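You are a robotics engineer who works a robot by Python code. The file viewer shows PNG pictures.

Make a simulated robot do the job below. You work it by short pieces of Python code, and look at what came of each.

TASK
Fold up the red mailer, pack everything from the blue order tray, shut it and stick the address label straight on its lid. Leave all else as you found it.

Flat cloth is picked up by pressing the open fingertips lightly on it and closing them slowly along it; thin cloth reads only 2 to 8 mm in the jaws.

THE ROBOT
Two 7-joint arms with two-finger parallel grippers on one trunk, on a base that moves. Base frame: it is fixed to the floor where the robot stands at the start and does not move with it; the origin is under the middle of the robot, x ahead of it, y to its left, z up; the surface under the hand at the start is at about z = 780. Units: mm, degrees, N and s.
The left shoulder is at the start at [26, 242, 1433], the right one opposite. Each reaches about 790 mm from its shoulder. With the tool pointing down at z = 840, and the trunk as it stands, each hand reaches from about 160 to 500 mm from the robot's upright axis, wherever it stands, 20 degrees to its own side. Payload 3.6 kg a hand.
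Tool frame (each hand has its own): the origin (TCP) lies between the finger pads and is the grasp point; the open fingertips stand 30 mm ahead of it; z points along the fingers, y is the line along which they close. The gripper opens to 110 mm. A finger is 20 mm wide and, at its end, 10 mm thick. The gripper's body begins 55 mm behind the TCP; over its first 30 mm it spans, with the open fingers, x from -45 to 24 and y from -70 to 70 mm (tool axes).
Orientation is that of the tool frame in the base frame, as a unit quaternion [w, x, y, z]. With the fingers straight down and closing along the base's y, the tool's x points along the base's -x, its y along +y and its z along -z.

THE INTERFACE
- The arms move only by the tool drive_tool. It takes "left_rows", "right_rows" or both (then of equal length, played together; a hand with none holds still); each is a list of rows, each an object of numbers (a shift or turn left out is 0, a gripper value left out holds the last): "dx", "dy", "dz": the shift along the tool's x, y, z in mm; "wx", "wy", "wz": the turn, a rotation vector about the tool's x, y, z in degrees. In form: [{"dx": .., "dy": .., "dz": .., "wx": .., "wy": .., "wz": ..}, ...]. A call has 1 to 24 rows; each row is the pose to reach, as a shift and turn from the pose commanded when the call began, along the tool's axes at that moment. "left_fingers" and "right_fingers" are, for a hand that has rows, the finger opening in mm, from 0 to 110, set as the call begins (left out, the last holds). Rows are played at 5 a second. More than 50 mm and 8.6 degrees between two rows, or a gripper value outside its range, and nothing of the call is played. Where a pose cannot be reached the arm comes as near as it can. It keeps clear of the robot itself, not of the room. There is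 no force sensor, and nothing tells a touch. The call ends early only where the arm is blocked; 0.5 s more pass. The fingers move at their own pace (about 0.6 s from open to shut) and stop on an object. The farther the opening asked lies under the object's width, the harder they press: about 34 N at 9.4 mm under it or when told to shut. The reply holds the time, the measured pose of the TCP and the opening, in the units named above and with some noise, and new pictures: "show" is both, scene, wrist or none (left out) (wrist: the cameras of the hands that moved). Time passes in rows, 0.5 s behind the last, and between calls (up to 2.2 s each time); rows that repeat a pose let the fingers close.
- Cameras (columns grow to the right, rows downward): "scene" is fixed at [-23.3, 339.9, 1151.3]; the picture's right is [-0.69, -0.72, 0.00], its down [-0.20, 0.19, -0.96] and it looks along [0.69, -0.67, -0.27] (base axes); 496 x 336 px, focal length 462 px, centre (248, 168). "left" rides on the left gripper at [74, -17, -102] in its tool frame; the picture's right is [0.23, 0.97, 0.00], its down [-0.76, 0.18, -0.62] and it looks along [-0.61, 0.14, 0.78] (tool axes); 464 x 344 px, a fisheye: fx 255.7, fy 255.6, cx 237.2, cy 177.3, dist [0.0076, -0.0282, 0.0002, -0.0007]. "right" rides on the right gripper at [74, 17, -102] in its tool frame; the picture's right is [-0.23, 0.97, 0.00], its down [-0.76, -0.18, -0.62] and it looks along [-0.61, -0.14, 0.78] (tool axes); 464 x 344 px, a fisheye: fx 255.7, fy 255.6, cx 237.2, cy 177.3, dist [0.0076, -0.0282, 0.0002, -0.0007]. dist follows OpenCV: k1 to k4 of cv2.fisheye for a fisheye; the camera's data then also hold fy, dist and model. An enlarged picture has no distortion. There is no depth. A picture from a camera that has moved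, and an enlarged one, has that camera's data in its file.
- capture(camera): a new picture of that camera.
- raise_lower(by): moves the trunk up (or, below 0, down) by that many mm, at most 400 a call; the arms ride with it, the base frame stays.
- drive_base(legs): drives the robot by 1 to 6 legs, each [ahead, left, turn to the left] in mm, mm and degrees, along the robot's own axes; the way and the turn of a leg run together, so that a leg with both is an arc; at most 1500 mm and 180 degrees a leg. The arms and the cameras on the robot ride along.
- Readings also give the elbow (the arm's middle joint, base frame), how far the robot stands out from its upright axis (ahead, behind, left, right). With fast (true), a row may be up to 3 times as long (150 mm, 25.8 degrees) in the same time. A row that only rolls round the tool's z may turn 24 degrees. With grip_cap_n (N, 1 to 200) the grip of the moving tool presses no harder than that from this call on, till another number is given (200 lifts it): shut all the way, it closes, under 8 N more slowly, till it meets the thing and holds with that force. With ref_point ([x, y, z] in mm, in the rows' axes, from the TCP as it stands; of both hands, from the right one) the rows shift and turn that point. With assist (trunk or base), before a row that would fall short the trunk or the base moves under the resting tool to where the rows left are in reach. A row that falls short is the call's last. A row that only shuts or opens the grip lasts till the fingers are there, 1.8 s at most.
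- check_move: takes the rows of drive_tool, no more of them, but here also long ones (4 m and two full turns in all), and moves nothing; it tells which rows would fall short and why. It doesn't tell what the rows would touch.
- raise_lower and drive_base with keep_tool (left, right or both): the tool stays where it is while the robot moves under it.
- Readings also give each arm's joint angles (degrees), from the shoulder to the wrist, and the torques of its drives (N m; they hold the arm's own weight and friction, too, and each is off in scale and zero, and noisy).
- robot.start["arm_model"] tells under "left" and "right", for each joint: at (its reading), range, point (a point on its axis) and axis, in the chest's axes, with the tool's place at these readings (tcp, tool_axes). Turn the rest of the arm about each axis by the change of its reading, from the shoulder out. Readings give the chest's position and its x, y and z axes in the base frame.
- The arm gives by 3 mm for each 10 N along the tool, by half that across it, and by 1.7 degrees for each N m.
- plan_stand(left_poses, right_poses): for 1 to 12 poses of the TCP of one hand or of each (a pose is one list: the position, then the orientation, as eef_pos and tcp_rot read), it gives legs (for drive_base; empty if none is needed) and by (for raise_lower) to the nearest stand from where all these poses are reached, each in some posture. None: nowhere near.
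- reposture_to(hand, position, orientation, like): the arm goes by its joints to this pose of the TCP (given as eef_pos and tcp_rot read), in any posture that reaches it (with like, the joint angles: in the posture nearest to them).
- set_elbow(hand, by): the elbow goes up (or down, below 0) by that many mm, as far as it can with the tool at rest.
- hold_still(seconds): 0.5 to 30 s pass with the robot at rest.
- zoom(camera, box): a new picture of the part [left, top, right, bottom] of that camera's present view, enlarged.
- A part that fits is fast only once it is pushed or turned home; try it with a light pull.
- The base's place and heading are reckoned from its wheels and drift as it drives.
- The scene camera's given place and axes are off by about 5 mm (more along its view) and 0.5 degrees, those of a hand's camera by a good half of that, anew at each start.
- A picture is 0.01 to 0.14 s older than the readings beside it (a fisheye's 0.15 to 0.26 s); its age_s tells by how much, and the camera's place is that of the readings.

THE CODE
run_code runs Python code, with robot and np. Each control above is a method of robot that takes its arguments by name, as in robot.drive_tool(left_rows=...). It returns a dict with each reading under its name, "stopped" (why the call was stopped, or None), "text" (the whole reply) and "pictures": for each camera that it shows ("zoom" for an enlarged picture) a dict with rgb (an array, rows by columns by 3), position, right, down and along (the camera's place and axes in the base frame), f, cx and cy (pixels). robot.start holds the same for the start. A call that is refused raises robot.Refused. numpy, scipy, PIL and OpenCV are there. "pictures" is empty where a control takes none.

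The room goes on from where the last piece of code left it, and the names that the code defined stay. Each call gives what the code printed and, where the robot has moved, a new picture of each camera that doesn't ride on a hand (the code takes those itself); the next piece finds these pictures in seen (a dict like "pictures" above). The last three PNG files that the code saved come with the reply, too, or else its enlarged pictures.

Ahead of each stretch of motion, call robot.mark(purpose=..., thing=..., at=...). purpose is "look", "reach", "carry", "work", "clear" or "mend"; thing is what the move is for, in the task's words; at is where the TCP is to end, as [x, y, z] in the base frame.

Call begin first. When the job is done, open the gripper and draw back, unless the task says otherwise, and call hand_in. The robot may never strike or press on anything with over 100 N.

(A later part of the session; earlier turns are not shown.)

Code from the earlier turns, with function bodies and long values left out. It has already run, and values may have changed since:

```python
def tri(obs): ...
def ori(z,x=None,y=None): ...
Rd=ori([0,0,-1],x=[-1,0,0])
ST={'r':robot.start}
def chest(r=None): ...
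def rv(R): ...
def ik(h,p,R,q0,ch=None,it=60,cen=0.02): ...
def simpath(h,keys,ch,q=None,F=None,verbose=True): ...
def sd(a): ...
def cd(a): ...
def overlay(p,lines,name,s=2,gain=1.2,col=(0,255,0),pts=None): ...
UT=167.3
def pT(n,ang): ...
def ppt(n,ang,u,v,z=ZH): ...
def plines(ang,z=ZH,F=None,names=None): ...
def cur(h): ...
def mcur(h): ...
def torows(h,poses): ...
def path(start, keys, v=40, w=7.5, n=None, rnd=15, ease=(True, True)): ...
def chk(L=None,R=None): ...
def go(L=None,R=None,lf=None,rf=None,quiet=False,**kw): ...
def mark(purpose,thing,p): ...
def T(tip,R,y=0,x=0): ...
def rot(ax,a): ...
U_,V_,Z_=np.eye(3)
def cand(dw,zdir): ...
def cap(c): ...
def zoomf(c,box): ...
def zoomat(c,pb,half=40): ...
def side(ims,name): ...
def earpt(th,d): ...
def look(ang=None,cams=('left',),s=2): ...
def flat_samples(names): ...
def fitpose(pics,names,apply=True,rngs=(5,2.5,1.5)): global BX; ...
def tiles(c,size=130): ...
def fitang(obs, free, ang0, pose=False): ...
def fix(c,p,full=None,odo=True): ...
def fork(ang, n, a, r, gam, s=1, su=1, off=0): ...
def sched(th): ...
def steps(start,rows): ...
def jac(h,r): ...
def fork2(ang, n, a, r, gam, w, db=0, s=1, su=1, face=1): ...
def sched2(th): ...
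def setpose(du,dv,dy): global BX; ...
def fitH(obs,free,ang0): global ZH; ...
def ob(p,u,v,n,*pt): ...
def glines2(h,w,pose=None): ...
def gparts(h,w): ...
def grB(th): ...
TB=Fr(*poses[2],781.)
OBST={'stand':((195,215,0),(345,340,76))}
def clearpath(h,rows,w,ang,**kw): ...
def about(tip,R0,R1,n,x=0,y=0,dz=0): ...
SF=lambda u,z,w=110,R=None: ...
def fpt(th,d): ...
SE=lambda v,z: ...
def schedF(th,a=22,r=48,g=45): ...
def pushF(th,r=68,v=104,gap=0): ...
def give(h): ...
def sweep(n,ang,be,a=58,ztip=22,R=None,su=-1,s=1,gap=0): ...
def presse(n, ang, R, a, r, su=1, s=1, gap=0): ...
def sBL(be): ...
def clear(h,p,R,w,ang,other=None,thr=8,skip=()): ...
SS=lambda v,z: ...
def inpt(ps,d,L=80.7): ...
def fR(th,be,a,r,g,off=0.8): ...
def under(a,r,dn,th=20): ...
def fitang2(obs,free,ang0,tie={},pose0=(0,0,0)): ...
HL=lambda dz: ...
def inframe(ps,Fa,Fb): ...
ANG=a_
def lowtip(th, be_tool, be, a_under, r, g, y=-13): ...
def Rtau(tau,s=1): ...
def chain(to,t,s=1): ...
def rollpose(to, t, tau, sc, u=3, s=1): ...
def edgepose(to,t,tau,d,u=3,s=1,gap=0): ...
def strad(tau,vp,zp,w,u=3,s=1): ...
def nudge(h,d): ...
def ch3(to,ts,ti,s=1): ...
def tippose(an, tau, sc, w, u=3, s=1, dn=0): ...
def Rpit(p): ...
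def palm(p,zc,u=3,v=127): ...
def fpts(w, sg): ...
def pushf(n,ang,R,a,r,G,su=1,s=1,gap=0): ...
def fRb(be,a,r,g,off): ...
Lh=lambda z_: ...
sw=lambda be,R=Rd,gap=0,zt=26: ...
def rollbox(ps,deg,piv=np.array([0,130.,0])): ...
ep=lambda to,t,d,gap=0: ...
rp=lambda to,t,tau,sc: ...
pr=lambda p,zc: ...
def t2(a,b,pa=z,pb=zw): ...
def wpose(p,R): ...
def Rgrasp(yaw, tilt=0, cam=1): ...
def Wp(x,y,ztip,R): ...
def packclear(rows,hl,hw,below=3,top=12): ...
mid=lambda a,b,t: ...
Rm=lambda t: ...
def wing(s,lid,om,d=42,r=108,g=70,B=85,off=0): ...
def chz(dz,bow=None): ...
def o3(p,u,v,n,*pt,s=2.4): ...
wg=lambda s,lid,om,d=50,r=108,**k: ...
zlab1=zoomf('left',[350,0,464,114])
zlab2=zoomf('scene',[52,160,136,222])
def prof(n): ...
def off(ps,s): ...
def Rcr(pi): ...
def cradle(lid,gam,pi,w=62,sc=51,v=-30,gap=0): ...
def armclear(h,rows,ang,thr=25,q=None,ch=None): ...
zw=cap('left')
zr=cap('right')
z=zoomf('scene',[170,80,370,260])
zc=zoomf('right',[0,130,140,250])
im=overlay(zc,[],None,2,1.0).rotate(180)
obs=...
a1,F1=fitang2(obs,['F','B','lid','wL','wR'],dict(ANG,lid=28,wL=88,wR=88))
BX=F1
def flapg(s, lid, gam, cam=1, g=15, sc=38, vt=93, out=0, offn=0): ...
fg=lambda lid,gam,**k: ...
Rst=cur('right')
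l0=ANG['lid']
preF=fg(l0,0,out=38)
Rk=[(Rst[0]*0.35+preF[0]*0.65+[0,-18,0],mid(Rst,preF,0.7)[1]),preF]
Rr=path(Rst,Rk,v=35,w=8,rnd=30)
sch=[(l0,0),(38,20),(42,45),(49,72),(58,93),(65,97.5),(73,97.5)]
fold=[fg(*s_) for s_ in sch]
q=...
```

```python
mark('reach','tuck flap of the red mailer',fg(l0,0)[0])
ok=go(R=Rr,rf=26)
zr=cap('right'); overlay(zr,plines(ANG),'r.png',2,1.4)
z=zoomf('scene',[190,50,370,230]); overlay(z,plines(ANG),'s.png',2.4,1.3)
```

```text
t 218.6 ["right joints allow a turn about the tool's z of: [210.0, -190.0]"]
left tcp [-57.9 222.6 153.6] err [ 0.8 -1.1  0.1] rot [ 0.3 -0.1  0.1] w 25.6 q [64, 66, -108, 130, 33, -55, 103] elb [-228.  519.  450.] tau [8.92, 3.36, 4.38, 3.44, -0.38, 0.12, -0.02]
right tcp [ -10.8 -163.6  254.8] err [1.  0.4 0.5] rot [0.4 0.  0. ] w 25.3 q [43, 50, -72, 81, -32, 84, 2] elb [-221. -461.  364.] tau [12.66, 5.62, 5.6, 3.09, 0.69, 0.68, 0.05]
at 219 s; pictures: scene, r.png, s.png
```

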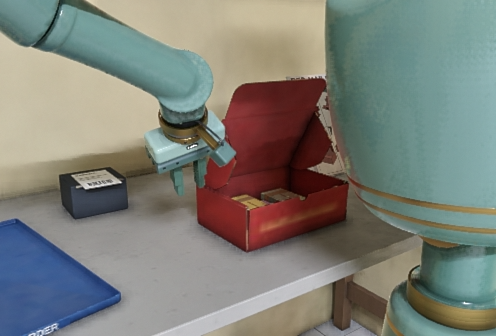

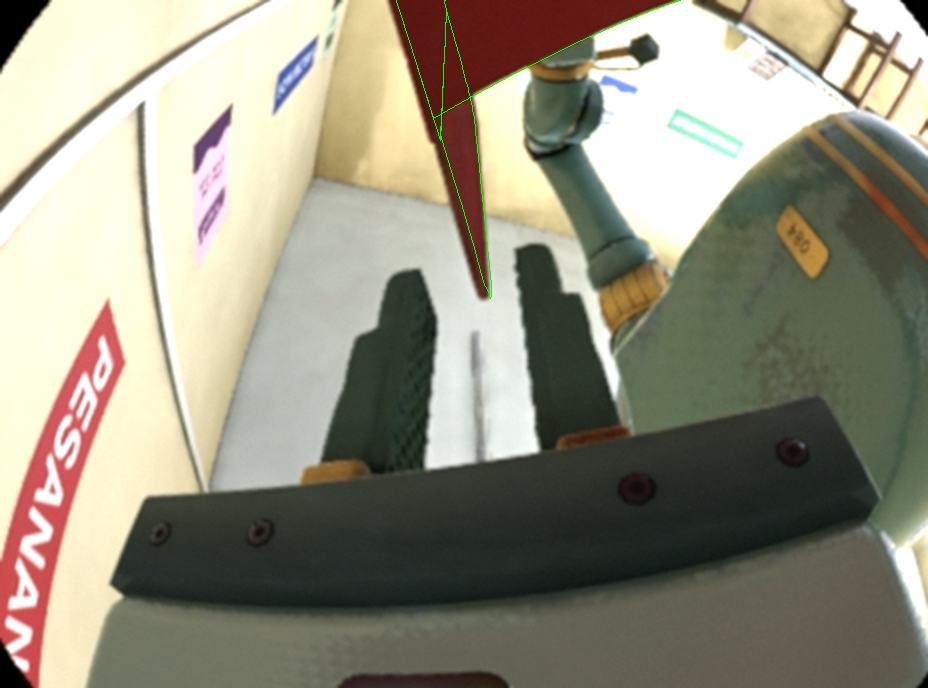

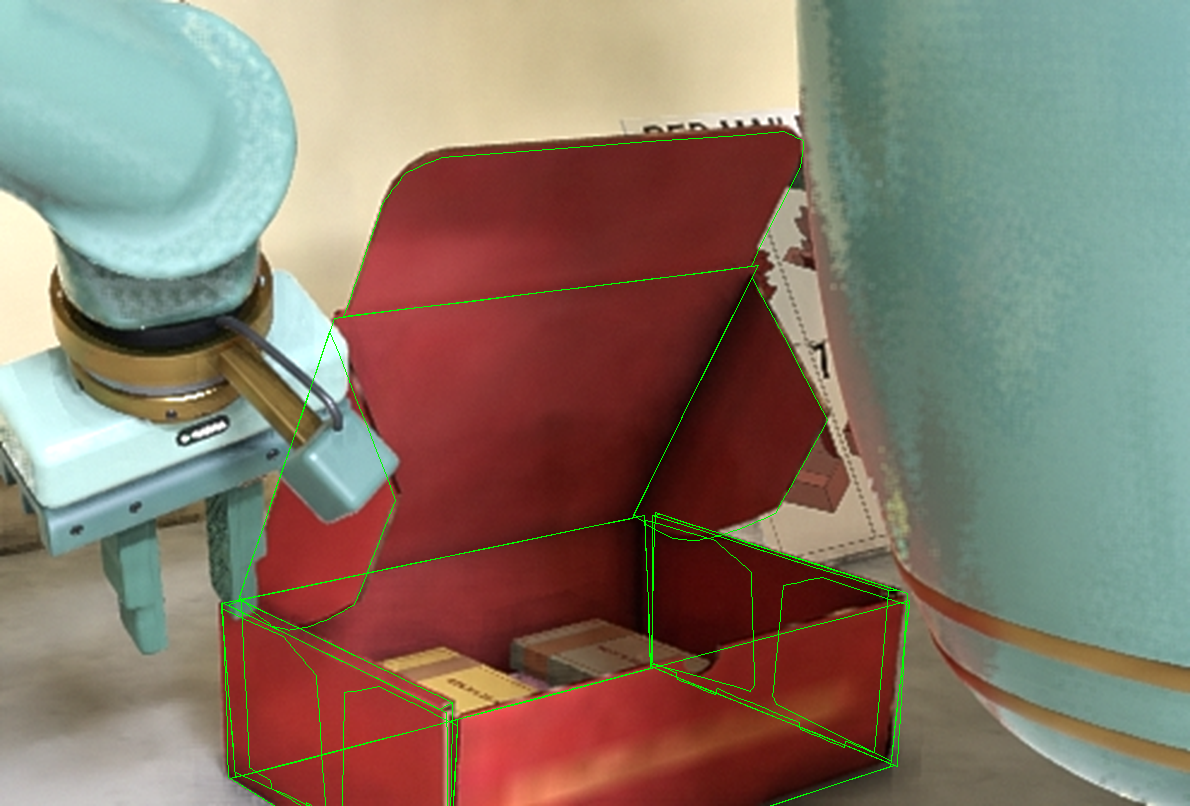

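```python
l0=35.8; gF=fg(l0,0)
ok=go(R=path(cur('right'),[gF],v=20),quiet=True)
if ok: ok=go(R=[gF],rf=0,grip_cap_n=30,quiet=True); w=ST['r']['right_grip_width']; print(w,give('right'))
t_=prof(18); gam=np.interp(t_,[0,0.9,1],[0,97.5,97.5]); lid_=np.interp(t_,[0,0.5,0.8,1],[l0,44,55,65])
Rr=[fg(l_,g_) for l_,g_ in zip(lid_,gam)]; print(steps(gF,Rr))
def lidpress(lid,r=128,v=25,dn=0,R=Rd):
    c=ppt('lid',dict(ANG,lid=lid),UT+r,v,0.1); return T(c+[0,0,-dn],R,x=9)
Lst=cur('left'); hl=lidpress(65,dn=-12)
Lk=[T([-30,195,175],rot(V_,-12)@Rtau(8)),T([-10,110,185],Rd),hl]
Lr=path(Lst,Lk,v=35,w=7,rnd=30); print(len(Lr)); Lr=[Lst]*(18-len(Lr))+Lr
for i,(a_,b_) in enumerate(zip(Lr,Rr)):
    an=dict(ANG,lid=lid_[i],flap=gam[i]); c=clear('left',*a_,0,an,other=('right',*b_,3),thr=10)
    if c: print(i,c)
c=chk(Lr,Rr)
```

```text
1.9 1.3063560148504123
(np.float64(11.210718729247649), np.float64(9.713701431492835))
10
13 {('f+', 'lid'): 3.8, ('f-', 'lid'): 1.7, ('f+', 'wL'): 3.9, ('f-', 'wL'): 1.8}
14 {('f+', 'lid'): 9.0, ('f-', 'lid'): 9.0}
15 {('f+', 'lid'): 9.5, ('f-', 'lid'): 9.5}
16 {('f+', 'lid'): 9.6, ('f-', 'lid'): 9.6}
every row is in reach
at 221 s; pictures: scene
```

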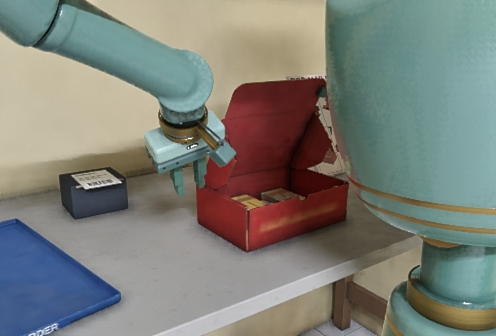

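```python
N=22; t_=prof(N); gam=np.interp(t_,[0,0.85,1],[0,97.5,97.5]); lid_=np.interp(t_,[0,0.5,0.85,1],[l0,45,56,65])
Rr=[fg(l_,g_) for l_,g_ in zip(lid_,gam)]; print(steps(gF,Rr))
Lk=[T([-25,200,190],rot(V_,-12)@Rtau(8)),T([-12,105,200],Rd),hl]
Lr=path(Lst,Lk,v=35,w=7,rnd=30); print(len(Lr)); Lr=[Lst]*(N-len(Lr))+Lr
bad=False
for i,(a_,b_) in enumerate(zip(Lr,Rr)):
    an=dict(ANG,lid=lid_[i],flap=gam[i]); c=clear('left',*a_,0,an,other=('right',*b_,3),thr=8)
    if c: print(i,c); bad=True
c=chk(Lr,Rr)
if not bad and steps(gF,Rr)[1]<8.5 and 'every row' in c['text']:
    mark('work','tuck flap of the red mailer',fg(73,97.5)[0])
    ok=go(L=Lr,R=Rr,lf=0,grip_cap_n=30)
    ANG.update(lid=65,flap=97.5)
    zw=cap('left'); zr=cap('right')
    side([overlay(zw,plines(ANG),None,2,1.4),overlay(zr,plines(ANG),None,2,1.4)],'w.png')
    z=zoomf('scene',[190,130,360,255]); overlay(z,plines(ANG),'s.png',2.4,1.3)
```

```text
(np.float64(8.529435276793935), np.float64(7.198741565591762))
10
every row is in reach
t 226.0 ["left joints allow a turn about the tool's z of: [290.0, -60.0]", "right joints allow a turn about the tool's z of: [330.0, -60.0]"]
left tcp [-10.5  23.4 189.4] err [-1.2 -1.6 -1.6] rot [ 0.3 -0.3 -0.1] w 0.0 q [84, 14, -107, 97, 103, -86, 112] elb [-55. 291. 475.] tau [15.48, -0.28, 6.33, 1.11, -0.04, 0.04, -0.02]
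right tcp [ -66.8 -126.3  132.2] err [0.3 0.2 3. ] rot [ 0.3  0.4 -0. ] w 1.9 q [22, 43, -55, 83, -60, 70, -111] elb [-275. -435.  304.] tau [9.6, 5.97, 4.52, 4.14, 0.46, 0.18, -0.07]
at 226 s; pictures: scene, w.png, s.png
```

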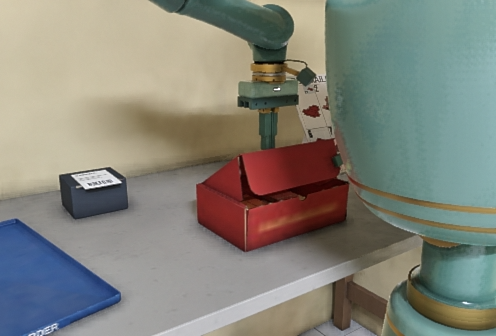

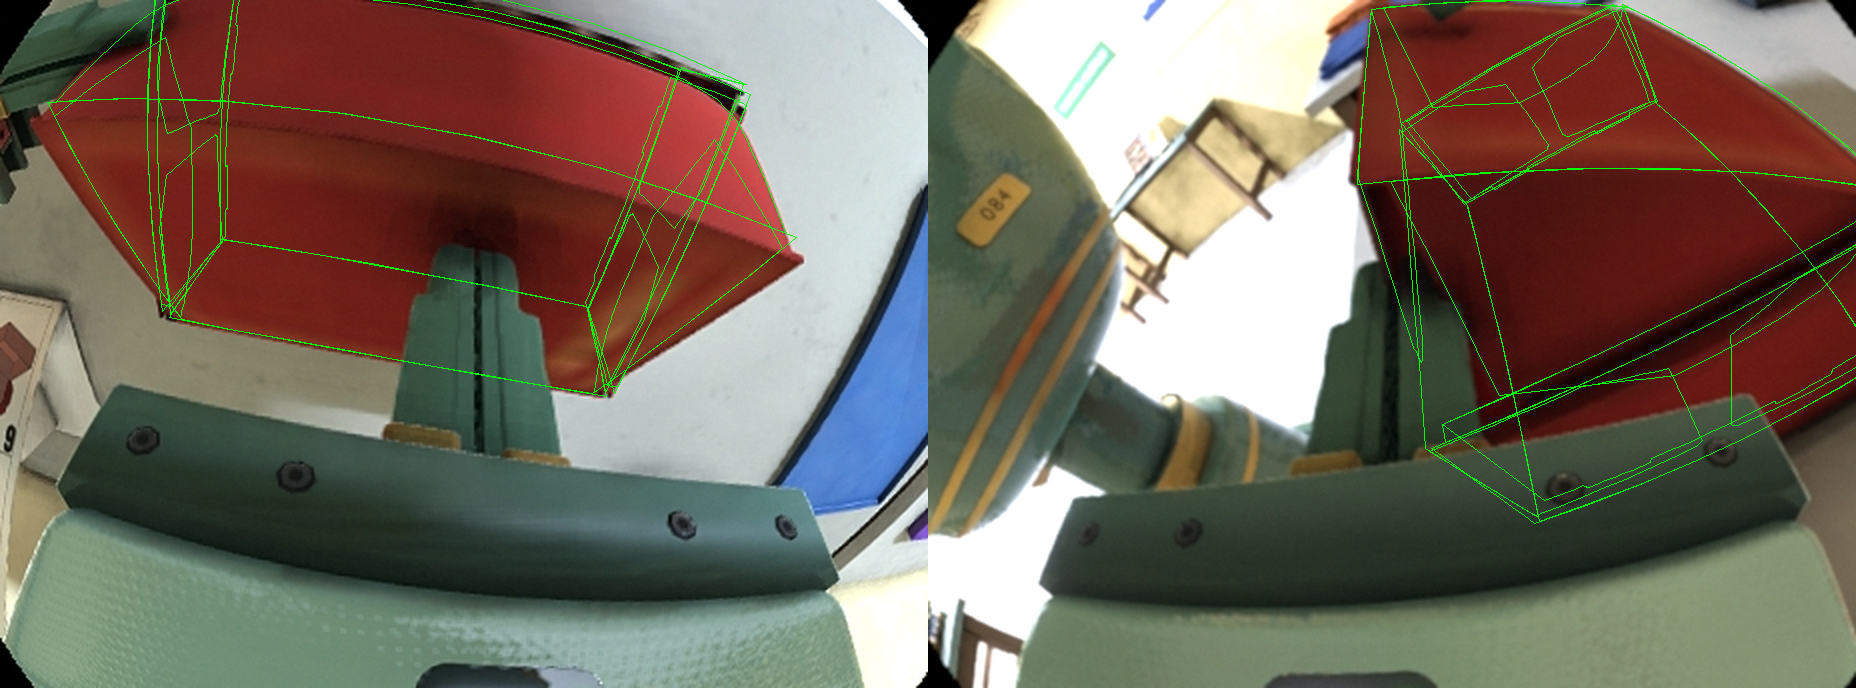

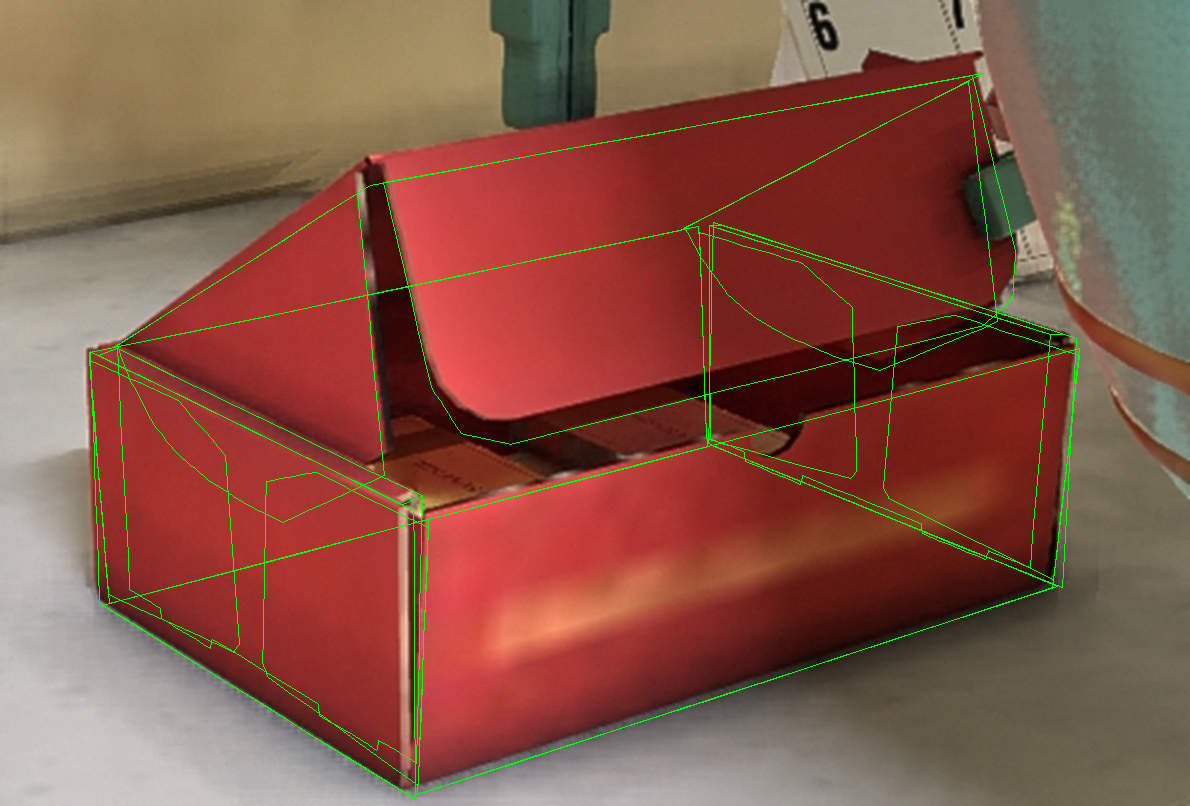

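```python
obs=[o3(z,368,158,'lid',333,117.5,0.5),o3(z,978,54,'lid',333,-117.5,0.5),o3(z,503,420,'flap',410,92,1.0),o3(z,383,160,'flap',333,113,0.5),
 o3(z,405,788,'oL',-86.7,128.6,1.5),o3(z,404,508,'oL',-86.7,213.2,1.5),o3(z,99,598,'oL',86.7,128.6,0.8),o3(z,424,516,'F',-167.3,126.3,1.5),o3(z,1073,349,'F',-167.3,-126.3,1.5),o3(z,1056,585,'F',-84.7,-126.3,0.8),o3(z,88,350,'B',167.3,126.3,1.0),
 ob(zw,803,260,'lid',333,117.5,0.5),ob(zw,35,121,'lid',333,-117.5,0.5),ob(zw,743,93,'F',-167.3,126.3,1.5),ob(zr,1355-928,180,'lid',333,-117.5,0.5),ob(zr,1369-928,9,'lid',333,117.5,0.5)]
a1,F1=fitang2(obs,['F','B','lid','flap'],ANG)
p,R=inframe(mcur('right'),BX,F1); Rp,tp=pT('flap',a1); print('tip in flap',(Rp.T@(p+R@[0,0,30]-tp)).round(1),(Rp.T@R).round(3))
p,R=fg(65,97.5); Rp,tp=pT('flap',ANG); print('planned',(Rp.T@(p+R@[0,0,30]-tp)).round(1))
hinge=ppt('lid',a1,UT,0,1.5); print('tip radius',np.linalg.norm(ppt('flap',a1,410,0,0.1)-hinge),'wall',np.linalg.norm(ppt('F',a1,-UT,0,2.9)-hinge),'tip',ppt('flap',a1,410,0,0.1))
overlay(z,plines(a1,F=F1),'s.png',2.4,1.3)
```

```text
{'F': 86.2, 'B': 87.5, 'lid': 60.6, 'flap': 100.4, 'du': 3.2, 'dv': -1.1, 'dyaw': -0.3} res [1.2 0.6 1.1 0.6 1.9 1.1 0.9 0.7 1.1 1.9 1.4 1.9 1.9 0.4 4.2 6.8]
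tip in flap [381.  -96.1  -0.2] [[-1.   0.   0.2]
 [ 0.2  0.   1. ]
 [ 0.   1.  -0. ]]
planned [378.7 -97.    1.5]
tip radius 170.92967415059655 wall 177.1145292019849 tip [-81.8   0.  100.4]
at 226 s; pictures: s.png
```

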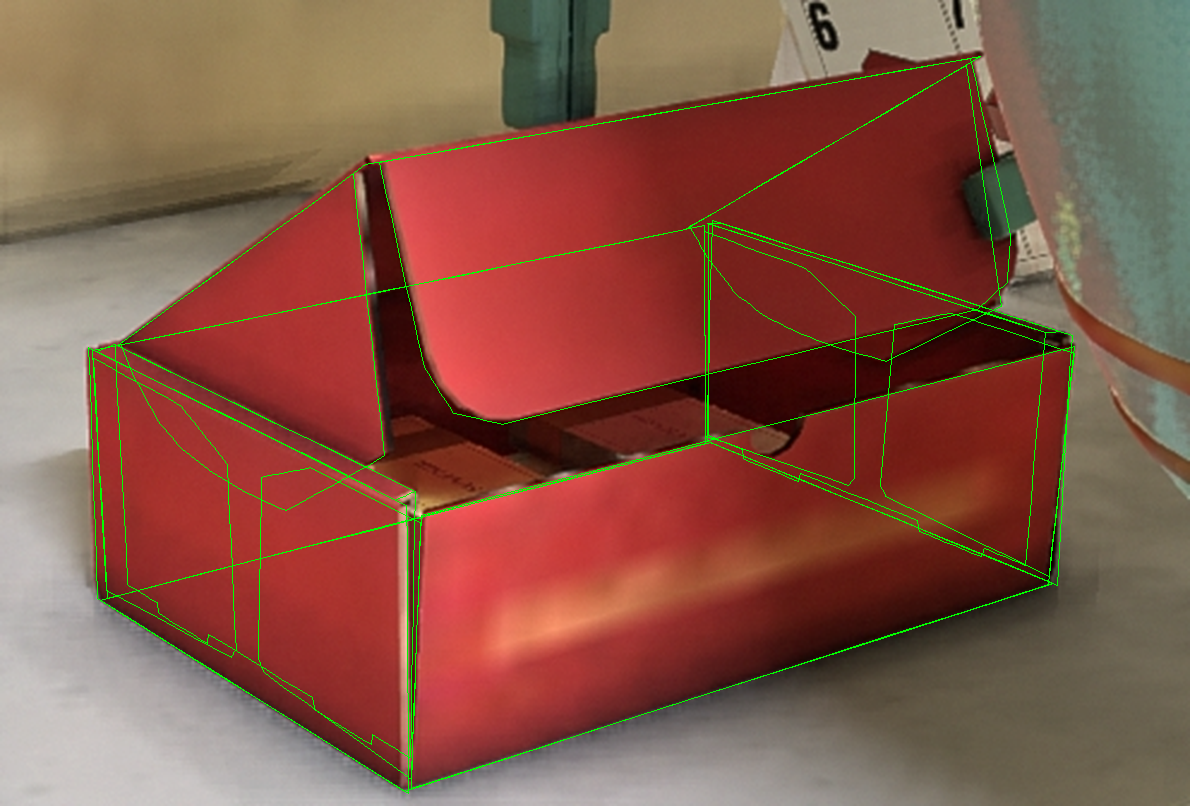

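```python
BX=F1; ANG.update(a1); ANG.update(wL=89,wR=89)
hinge=ppt('lid',ANG,UT,0,1.5)
def abouth(ps,deg): R=rot(V_,-deg); return (hinge+R@(ps[0]-hinge),R@ps[1])
Rst=cur('right'); Lst=cur('left'); ds=9.5*prof(6)
Rr=[abouth(Rst,d) for d in ds]
print(Rr[-1][0].round(1),clear('right',*abouth(mcur('right'),9.5),2.8,dict(ANG,lid=ANG['lid']+9.5),thr=10,skip=('flap',)))
l1=ANG['lid']
Lr=[lidpress(l1+d,dn=-g_) for d,g_ in zip(ds,(6,5,3.5,2,1,0.5))]; print(Lst[0].round(1),[l_[0].round(1) for l_ in Lr])
ok=go(L=Lr,R=Rr)
ANG['lid']=l1+9.5
zw=cap('left'); overlay(zw,plines(ANG),'w.png',2,1.4)
z=zoomf('scene',[190,130,360,255]); overlay(z,plines(ANG),'s.png',2.4,1.3)
```

```text
[ -74.9 -125.9  102.5] {('f-', 'F'): 8.1, ('f+', 'eFR'): 8.9, ('f+', 'oR'): 4.8, ('f-', 'oR'): 8.8, ('f+', 'sR'): 3.7, ('f-', 'sR'): 6.6, ('f+', 'iR'): 3.7, ('f-', 'iR'): 6.6, ('f+', 'wR'): 0.2}
[-12.7  26.  191. ] [array([-11.6,  25. , 187.2]), array([-13.5,  25. , 183. ]), array([-15.9,  25. , 177.2]), array([-18.1,  25. , 171.3]), array([-19.6,  25. , 166.9]), array([-20.4,  25. , 164.6])]
t 227.7 ["left joints allow a turn about the tool's z of: [280.0, -60.0]", "right joints allow a turn about the tool's z of: [350.0, -50.0]"]
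left tcp [-20.4  24.4 164.2] err [ 0.1 -0.6 -0.4] rot [ 0.3 -0.3  0.2] w 0.0 q [81, 14, -109, 96, 99, -84, 112] elb [-66. 292. 458.] tau [14.98, -0.46, 5.71, 1.28, -0.1, 0.07, 0.01]
right tcp [ -73.3 -124.4  105. ] err [1.6 1.5 2.5] rot [ 0.3  0.2 -0.1] w 1.9 q [20, 41, -54, 78, -61, 70, -124] elb [-281. -424.  294.] tau [8.69, 6.16, 4.62, 4.25, 0.59, -0.08, 0.02]
at 228 s; pictures: scene, w.png, s.png
```

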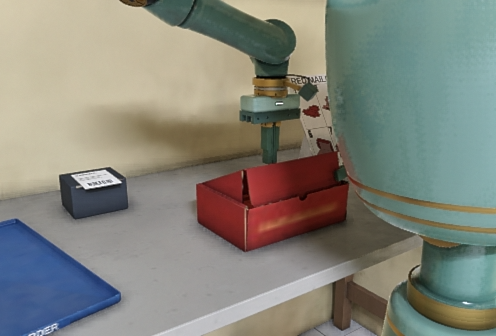

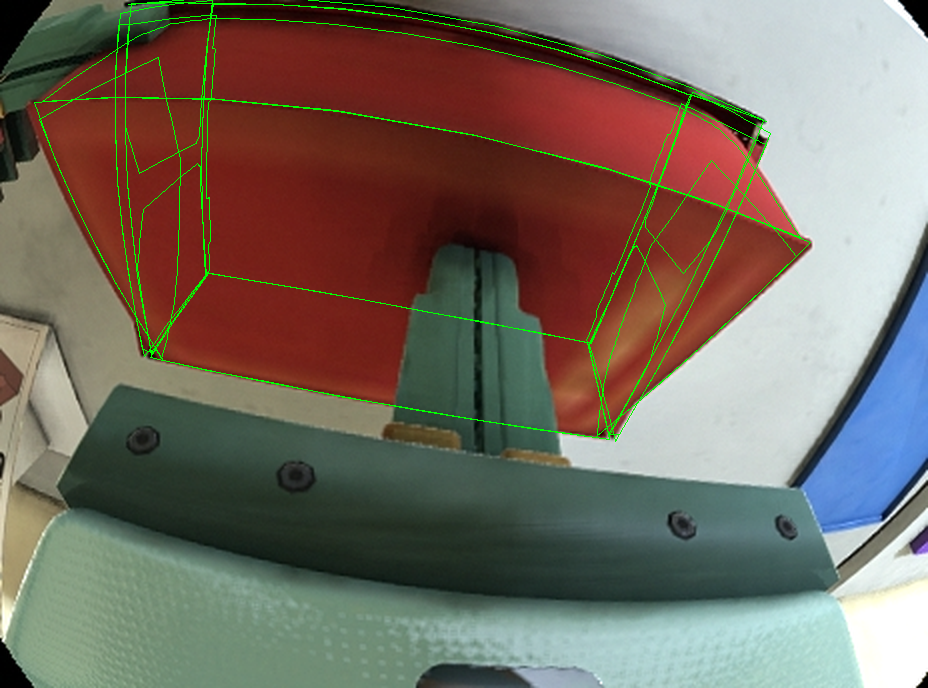

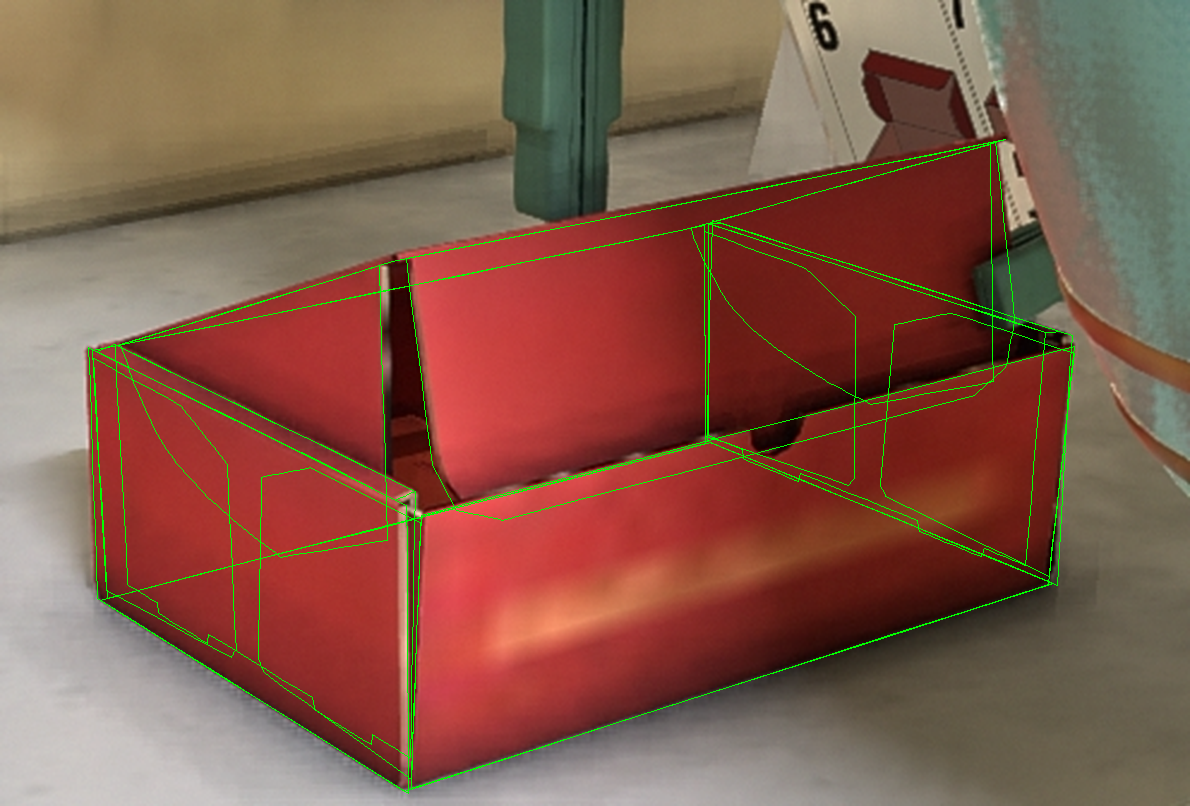

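```python
Rst=cur('right'); Lst=cur('left')
nn=-(pT('flap',ANG)[0]@Z_); zt=Rst[1][:,2]
r1=(Rst[0]+nn*3.5+[0,0,1],Rst[1])
Rr=[r1,(r1[0]-zt*9+nn*1.5,r1[1]),(r1[0]-zt*26+nn*2,r1[1]),(r1[0]-zt*46+nn*2+[0,0,4],r1[1]),(r1[0]-zt*62+nn*2+[0,0,10],r1[1]),(r1[0]-zt*70+nn*2+[0,0,14],r1[1])]
def lp(lam,B): 
    c=ppt('lid',dict(ANG,B=B,lid=lam+90-B),UT+128,25,0.1); return T(c,Rd,x=9)
lam0=ANG['lid']+ANG['B']-90; print(lam0)
Lr=[lp(lam0+0.8,87),lp(lam0+1,86.5),lp(lam0+1,86.5),lp(lam0+2,86)]+[lp(l_,85.5) for l_ in lam0+2+(91.7-lam0-2)*prof(7)]
print([l_[0].round(1) for l_ in Lr])
mark('work','lid of the red mailer',Lr[-1][0])
ok=go(L=Lr,R=Rr,rf=10,grip_cap_n=200)
ANG.update(B=85.5,lid=96.2,flap=84)
zw=cap('left'); overlay(zw,plines(ANG),'w.png',2,1.4)
z=zoomf('scene',[190,150,360,260]); overlay(z,[],'s.png',2.4,1.3)
```

```text
67.59602850885528
[array([-20.5,  25. , 162.4]), array([-19.9,  25. , 162. ]), array([-19.9,  25. , 162. ]), array([-20. ,  25. , 159.8]), array([-20.6,  25. , 156.3]), array([-22.7,  25. , 149.6]), array([-25. ,  25. , 140.6]), array([-26.6,  25. , 131.4]), array([-27.6,  25. , 122.2]), array([-27.8,  25. , 115.2]), array([-27.8,  25. , 111.4])]
t 230.2 ["left joints allow a turn about the tool's z of: [280.0, -60.0]", "right joints allow a turn about the tool's z of: [340.0, -50.0]"]
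left tcp [-26.4  25.3 113.5] err [1.4 0.3 2.1] rot [ 0.3 -0.3 -0.2] w 0.0 q [75, 12, -110, 91, 92, -80, 109] elb [-71. 286. 423.] tau [13.07, -0.89, 4.21, 1.69, 0.17, -0.1, 0.07]
right tcp [ -76.9 -192.5  132.2] err [0.2 2.3 1.6] rot [ 0.2  0.4 -0.2] w 9.6 q [18, 50, -51, 81, -58, 77, -127] elb [-295. -466.  326.] tau [8.71, 7.16, 4.56, 3.72, 0.71, 0.56, 0.04]
at 230 s; pictures: scene, w.png, s.png
```

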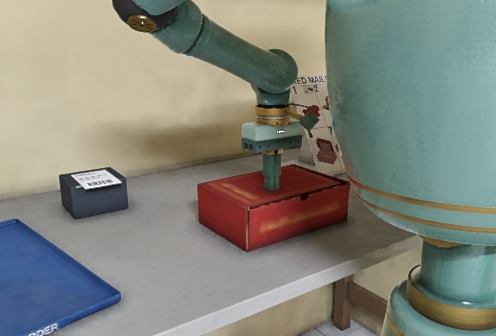

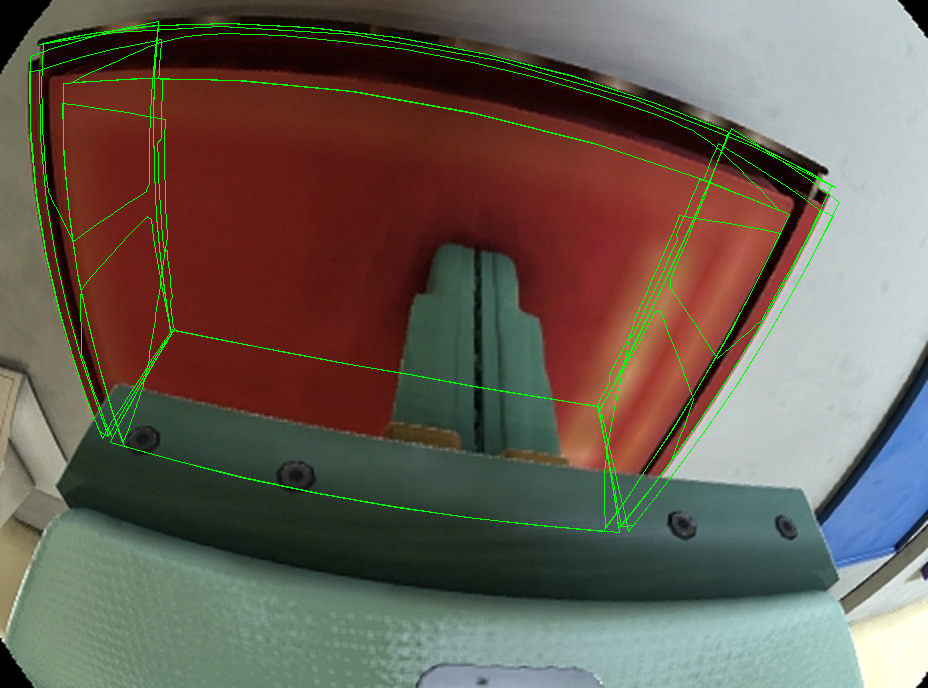

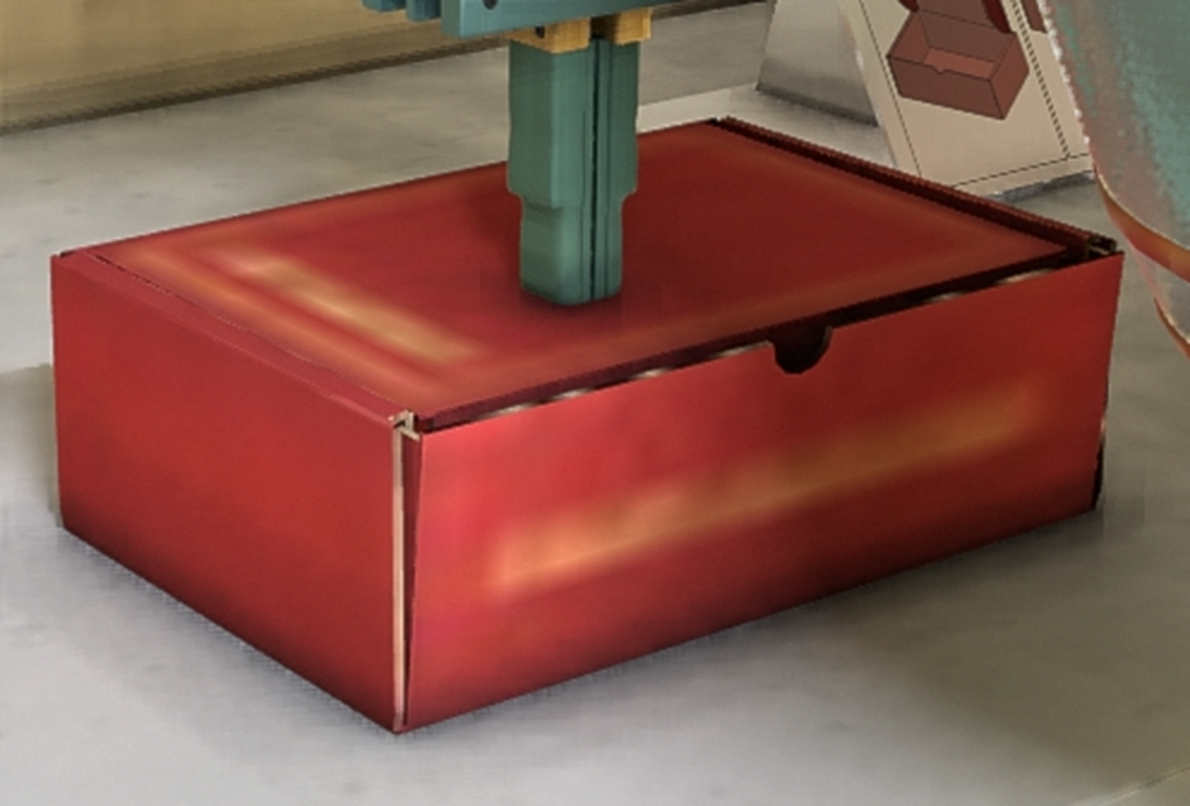

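```python
def t3(a,b):
    X,e=tri([(zlab2,a[0]/2,a[1]/2),(zlab1,b[0]/2,b[1]/2)]); return X,np.round(e,1)
LP={}
for nm,a,b in (('NL',(400,315),(282,535)),('NR',(798,246),(159,750)),('FL',(249,165),(530,632)),('FR',(616,108),(362,820)),('barL',(305,292),(361,515)),('barR',(813,206),(187,790)),('blkNL',(243,291),(404,490)),('blkFL',(116,163),(639,586)),('blkFR',(670,76),(370,871)),('botNL',(285,642),(299,522)),('botNR',(866,524),(151,780))):
    X,e=t3(a,b); LP[nm]=X; print(nm,X.round(1),BX.l(X).round(1),e)
print('width',np.linalg.norm(LP['NL']-LP['NR']),np.linalg.norm(LP['FL']-LP['FR']),'len',np.linalg.norm(LP['NL']-LP['FL']),np.linalg.norm(LP['NR']-LP['FR']))
ax=(LP['FL']+LP['FR']-LP['NL']-LP['NR'])/2; ay=(LP['NL']+LP['FL']-LP['NR']-LP['FR'])/2
print('yaw',np.degrees(np.arctan2(ax[1],ax[0])),np.degrees(np.arctan2(ay[1],ay[0]))-90,'pitch',np.degrees(np.arctan2(ax[2],np.hypot(*ax[:2]))),BX.yaw)
zz=zoomf('scene',[92,172,128,196]); overlay(zz,[],'l2.png',2,1.2)
```

```text
NL [848.6 -39.8 855.2] [223.4 311.8  74.2] [0.1 0.1]
NR [ 835.3 -115.1  855. ] [221.7 235.3  74. ] [0.2 0.2]
FL [960.2 -60.2 856.8] [336.8 308.5  75.8] [0.3 0.3]
FR [ 946.8 -134.9  856.8] [334.9 232.7  75.8] [0.1 0.1]
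barL [873.9 -32.8 855.5] [247.3 322.5  74.5] [0.2 0.2]
barR [ 857.  -130.8  855.1] [245.5 223.   74.1] [0.1 0.1]
blkNL [884.8 -25.6 854.8] [257.  331.3  73.8] [0.4 0.4]
blkFL [988.2 -44.2 854.6] [362.  328.5  73.6] [0.6 0.6]
blkFR [ 969.8 -159.3  854.6] [361.3 212.   73.6] [0.3 0.3]
botNL [883.7 -26.2 782.7] [256.  330.5   1.7] [1. 1.]
botNR [ 864.5 -141.1  782.1] [254.4 214.    1.1] [0. 0.]
width 76.53751105216081 75.79678391122224 len 113.43963943853736 113.25846103581652
yaw -10.217349583591043 -10.085300739164708 pitch 0.8705152318292783 -8.726676914163015
at 230 s; pictures: l2.png
```

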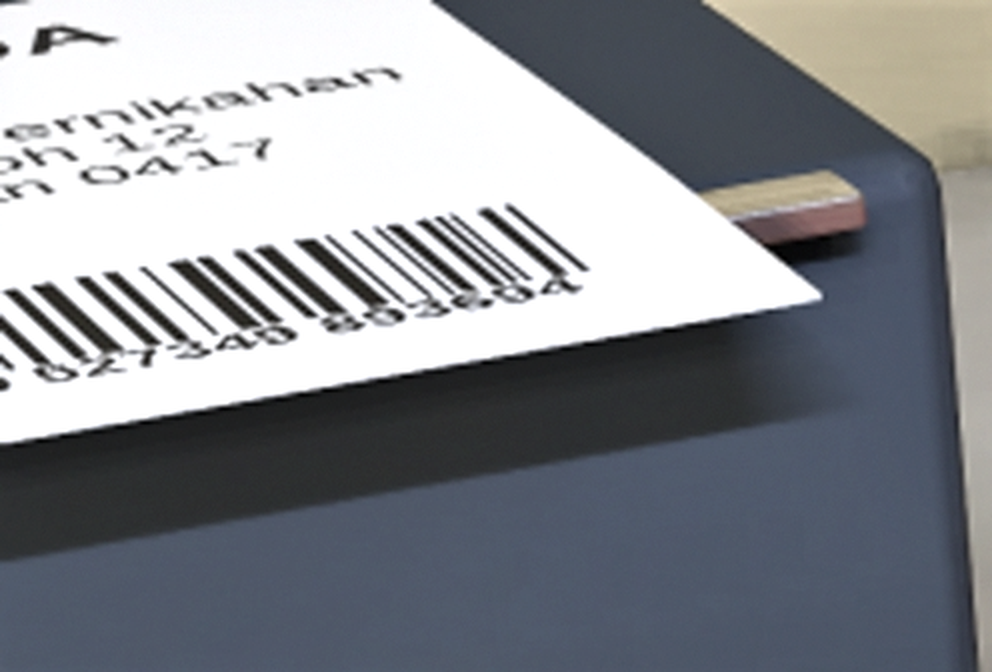

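```python
lyaw=-10.15-BX.yaw; ledge=BX.l((LP['NL']+LP['NR'])/2); print(ledge,lyaw)
def Rlab(al,cs,yaw=0): return rot(Z_,yaw)@ori([cd(al),0,-sd(al)],x=cs*V_)
la=rot(Z_,lyaw)@U_
for cs in (1,-1):
    print('cs',cs)
    Rk_=Rlab(8,cs,lyaw); gl=T(ledge+la*15+[0,0,0.4],Rk_); pre=T(ledge-la*22+[0,0,4],Rk_)
    Lst=cur('left')
    ks=[('up',*T([-20,60,135],mid(Lst,gl,0.1)[1])),('a',*T([60,200,150],mid(Lst,gl,0.5)[1])),('pre',*pre),('grip',*gl),('peel',*T(ledge+la*45+[0,0,85],Rlab(22,cs,lyaw))),('over',*T([30,150,190],Rlab(25,cs))),('place25',*T([-35,0,98],Rlab(25,cs))),('place40',*T([-35,0,95],Rlab(40,cs)))]
    _=simpath('left',ks,chest())
    c=robot.check_move(left_rows=torows('left',[k_[1:] for k_ in ks[:7]])); print(c['text'])
    c=robot.check_move(left_rows=torows('left',[k_[1:] for k_ in ks[:6]+ks[7:]])); print(c['text'])
```

```text
[222.5 273.5  74.1] -1.4233230858369854
cs 1
up           err   0.0 [  77.   18. -105.  103.   92.  -97.  113.] elbow [-74. 313. 438.] wrist [-46.  38. 352.]
a            err   0.0 [  67.   36. -104.  113.   53. -111.   88.] elbow [-126.  404.  406.] wrist [-79. 136. 308.]
pre          err   0.0 [  49.   32. -102.   60.  -41.  -62.   73.] elbow [-170.  386.  331.] wrist [-17. 280. 109.]
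grip         err   0.0 [ 48.  25. -97.  46. -50. -53.  76.] elbow [-160.  352.  320.] wrist [ 20. 279. 105.]
peel         err   0.0 [ 60.  39. -91.  73. -11. -41.  28.] elbow [-146.  416.  386.] wrist [ 64. 278. 242.]
over         err   0.0 [ 33.  42. -80. 125.  -0. -96.  26.] elbow [-236.  430.  314.] wrist [-169.  150.  283.]
place25      err   0.0 [ 19.  12. -83.  98. -18. -99.  30.] elbow [-279.  283.  233.] wrist [-234.    0.  191.]
place40      err   0.0 [  17.   11.  -74.  104.   -1. -100.   17.] elbow [-283.  278.  231.] wrist [-204.    0.  236.]
every row is in reach
every row is in reach
cs -1
up           err   0.0 [  73.   27. -101.  108.   84.  -85.  119.] elbow [-93. 359. 426.] wrist [-45.  83. 352.]
a            err   0.0 [ 39.  57. -70. 117.  35. -51. 125.] elbow [-244.  493.  383.] wrist [-76. 269. 309.]
pre          err   0.0 [ 14.   4.   1.  60. -18.  14. 104.] elbow [-279.  267.  231.] wrist [-17. 280. 109.]
grip         err   0.0 [ 23.   4.   0.  46. -16.  19.  99.] elbow [-231.  265.  249.] wrist [ 20. 279. 105.]
peel         err   0.0 [ 25.  13. -12.  73.  10. -29. 112.] elbow [-224.  308.  259.] wrist [ 64. 278. 242.]
over         err   0.0 [-17.  -3. -17. 125. -13. -50. 122.] elbow [-445.  219.  230.] wrist [-169.  150.  283.]
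place25      err   0.1 [-24. -16. -31.  98. -72. -36. 162.] elbow [-477.  143.  258.] wrist [-234.    0.  191.]
place40      err   0.0 [-16. -12. -37. 104. -34. -63. 148.] elbow [-443.  163.  239.] wrist [-204.    0.  236.]
left hand would fall short: row 7 (row 7: the arm would meet the robot's body; short by 10.0 mm and 0.0 degrees; another posture of the arm reaches the last pose; with assist the robot looks for a place from which the rows are in reach)
every row is in reach
at 230 s; pictures: scene
```

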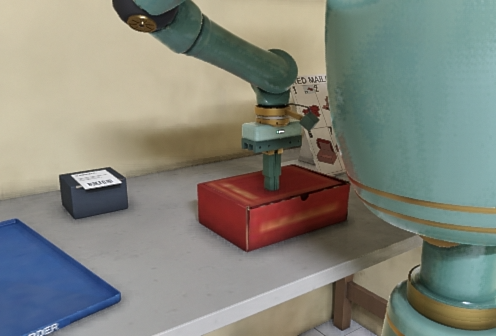

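```python
cs=1; Rk_=Rlab(8,cs,lyaw); gl=T(ledge+la*15+[0,0,0.4],Rk_); pre=T(ledge-la*22+[0,0,4],Rk_)
Lst=cur('left')
up=T([-16,62,140],mid(Lst,gl,0.1)[1])
rows=path(Lst,[(Lst[0]+[0,2,22],Lst[1]),up],v=30,w=7,rnd=16)
mark('clear','lid of the red mailer',up[0])
ok=go(L=rows)
zw=cap('left'); overlay(zw,plines(ANG),'w.png',2,1.4)
z=zoomf('scene',[190,150,360,260]); overlay(z,[],'s.png',2.4,1.3)
```

```text
t 231.6 ["left joints allow a turn about the tool's z of: [280.0, -60.0]"]
left tcp [-19.4  57.1 168.6] err [ 0.1 -1.9 -1. ] rot [0.4 0.  0. ] w 0.0 q [84, 16, -113, 103, 94, -88, 112] elb [-61. 302. 472.] tau [14.63, -0.99, 5.7, 0.83, -0.06, -0.2, 0.02]
right tcp [ -76.8 -192.4  132.1] err [0.3 2.4 1.5] rot [ 0.2  0.4 -0.2] w 9.6 q [18, 50, -51, 81, -58, 77, -127] elb [-295. -466.  326.] tau [8.62, 7.91, 4.59, 4.25, 0.77, 0.52, 0.09]
at 232 s; pictures: scene, w.png, s.png
```

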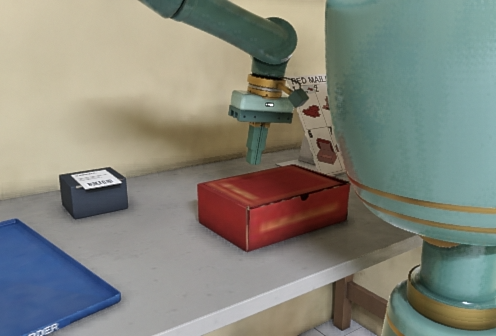

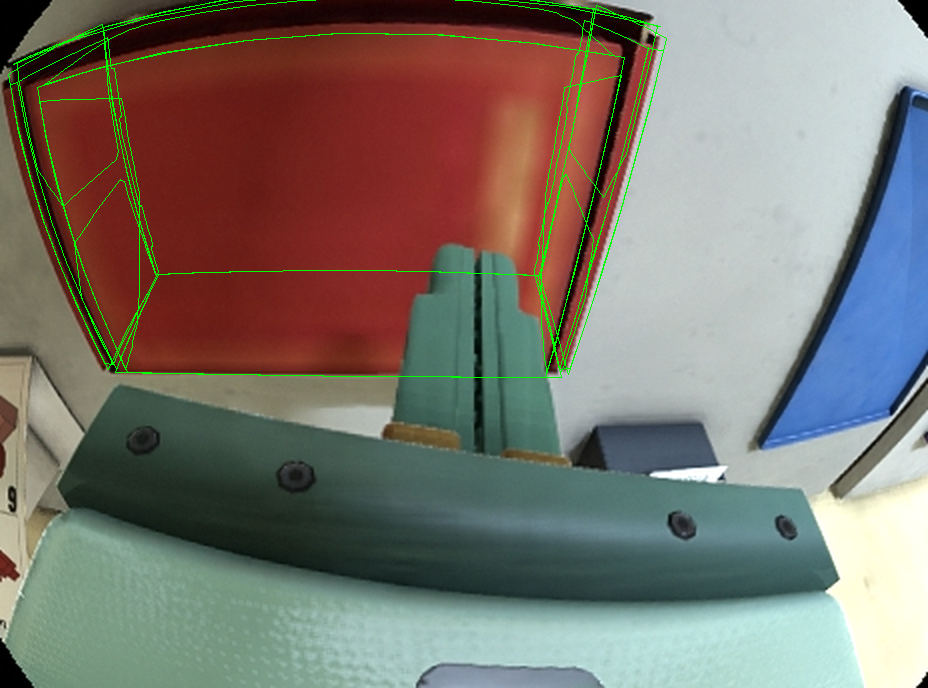

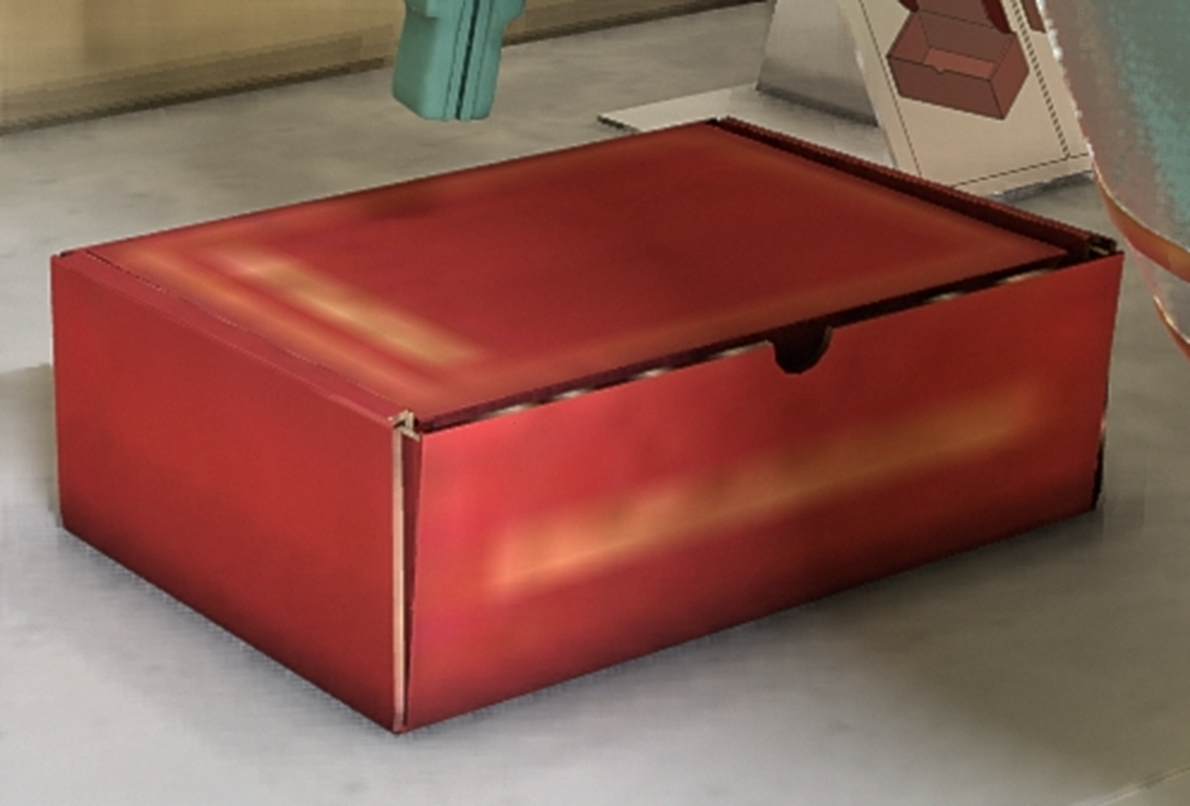

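```python
obs=[o3(z,400,732,'oL',-86.7,128.6,1.5),o3(z,398,430,'oL',-86.7,213.2,1.5),o3(z,64,526,'oL',86.7,128.6,0.8),o3(z,421,433,'F',-167.3,126.3,1.5),o3(z,1121,254,'F',-167.3,-126.3,1.5),o3(z,1093,509,'F',-84.7,-126.3,0.8),o3(z,55,256,'B',167.3,126.3,1.0),o3(z,1067,252,'lid',333,-117.5,0.3),o3(z,706,123,'lid',167.3,-117.5,0.3),
 ob(zw,621,46,'lid',333,117.5,0.5),ob(zw,28,88,'lid',333,-117.5,0.5),ob(zw,650,18,'F',-167.3,126.3,1.5)]
a1,F1=fitang2(obs,['F','B','lid'],ANG)
BX=F1; ANG.update(a1)
print('lid corners',[ppt('lid',ANG,u_,v_,0.1).round(1) for u_,v_ in ((167.3,0),(333,0))])
lyaw=-10.15-BX.yaw; ledge=BX.l((LP['NL']+LP['NR'])/2); la=rot(Z_,lyaw)@U_; print(ledge,lyaw,BX.yaw)
Rk_=Rlab(8,cs,lyaw); gl=T(ledge+la*15+[0,0,0.4],Rk_); pre=T(ledge-la*20+[0,0,3.5],Rk_)
Lst=cur('left')
keys=[T([70,210,150],mid(Lst,gl,0.5)[1]),T(ledge-la*62+[0,0,22],mid(Lst,gl,0.9)[1]),pre]
rows=path(Lst,keys,v=40,w=8,rnd=30); print(len(rows),steps(Lst,rows))
OB0=dict(OBST); sl=TB.l(LP['botNR']); OBST['stand']=((sl[0]-10,sl[1]-2,0),(sl[0]+110,sl[1]+120,76)); print(OBST['stand'])
clearpath('left',rows,30,ANG,thr=10); armclear('left',rows,ANG,thr=20)
c=chk(rows+[gl])
if 'every row' in c['text']:
    mark('reach','address label',gl[0])
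    ok=go(L=rows,lf=28)
    zw=cap('left'); lab=[np.array([LP[k_] for k_ in ('NL','NR','FR','FL','NL')])]; overlay(zw,lab,'w.png',2,1.0)
    z=zoomf('scene',[52,160,156,228]); overlay(z,lab+glines2('left',28,cur('left')),'s.png',2,1.1)
```

```text
{'F': 84.9, 'B': 88.5, 'lid': 92.6, 'du': 1.2, 'dv': -3.0, 'dyaw': 0.3} res [1.  1.9 1.1 0.8 1.1 0.2 1.2 0.7 2.2 1.  0.9 1.5]
lid corners [array([86.8,  0. , 85.5]), array([-78.9,   0. ,  82.3])]
[222.6 275.5  74.1] -1.6847290757628812 -8.46527092423712
15 (np.float64(26.6248087183779), np.float64(7.996622708681917))
((np.float64(221.90911099504473), np.float64(218.2988421593881), 0), (np.float64(341.9091109950447), np.float64(340.2988421593881), 76))
every row is in reach
t 235.0 ["left joints allow a turn about the tool's z of: [260.0, -100.0]"]
left tcp [174.1 277.6  84.5] err [1.2 0.7 2.7] rot [ 0.4 -0.1 -0.1] w 28.0 q [60, 27, -128, 60, -23, -73, 85] elb [-133.  372.  357.] tau [15.01, 2.15, 2.97, -0.51, -0.49, -0.86, 0.0]
right tcp [ -79.1 -188.8  132.2] err [0.1 2.7 1.6] rot [ 0.2  0.4 -0.2] w 9.6 q [18, 50, -51, 81, -58, 77, -127] elb [-299. -457.  325.] tau [9.11, 7.23, 4.48, 3.69, 0.72, 0.6, 0.04]
at 235 s; pictures: scene, w.png, s.png
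```

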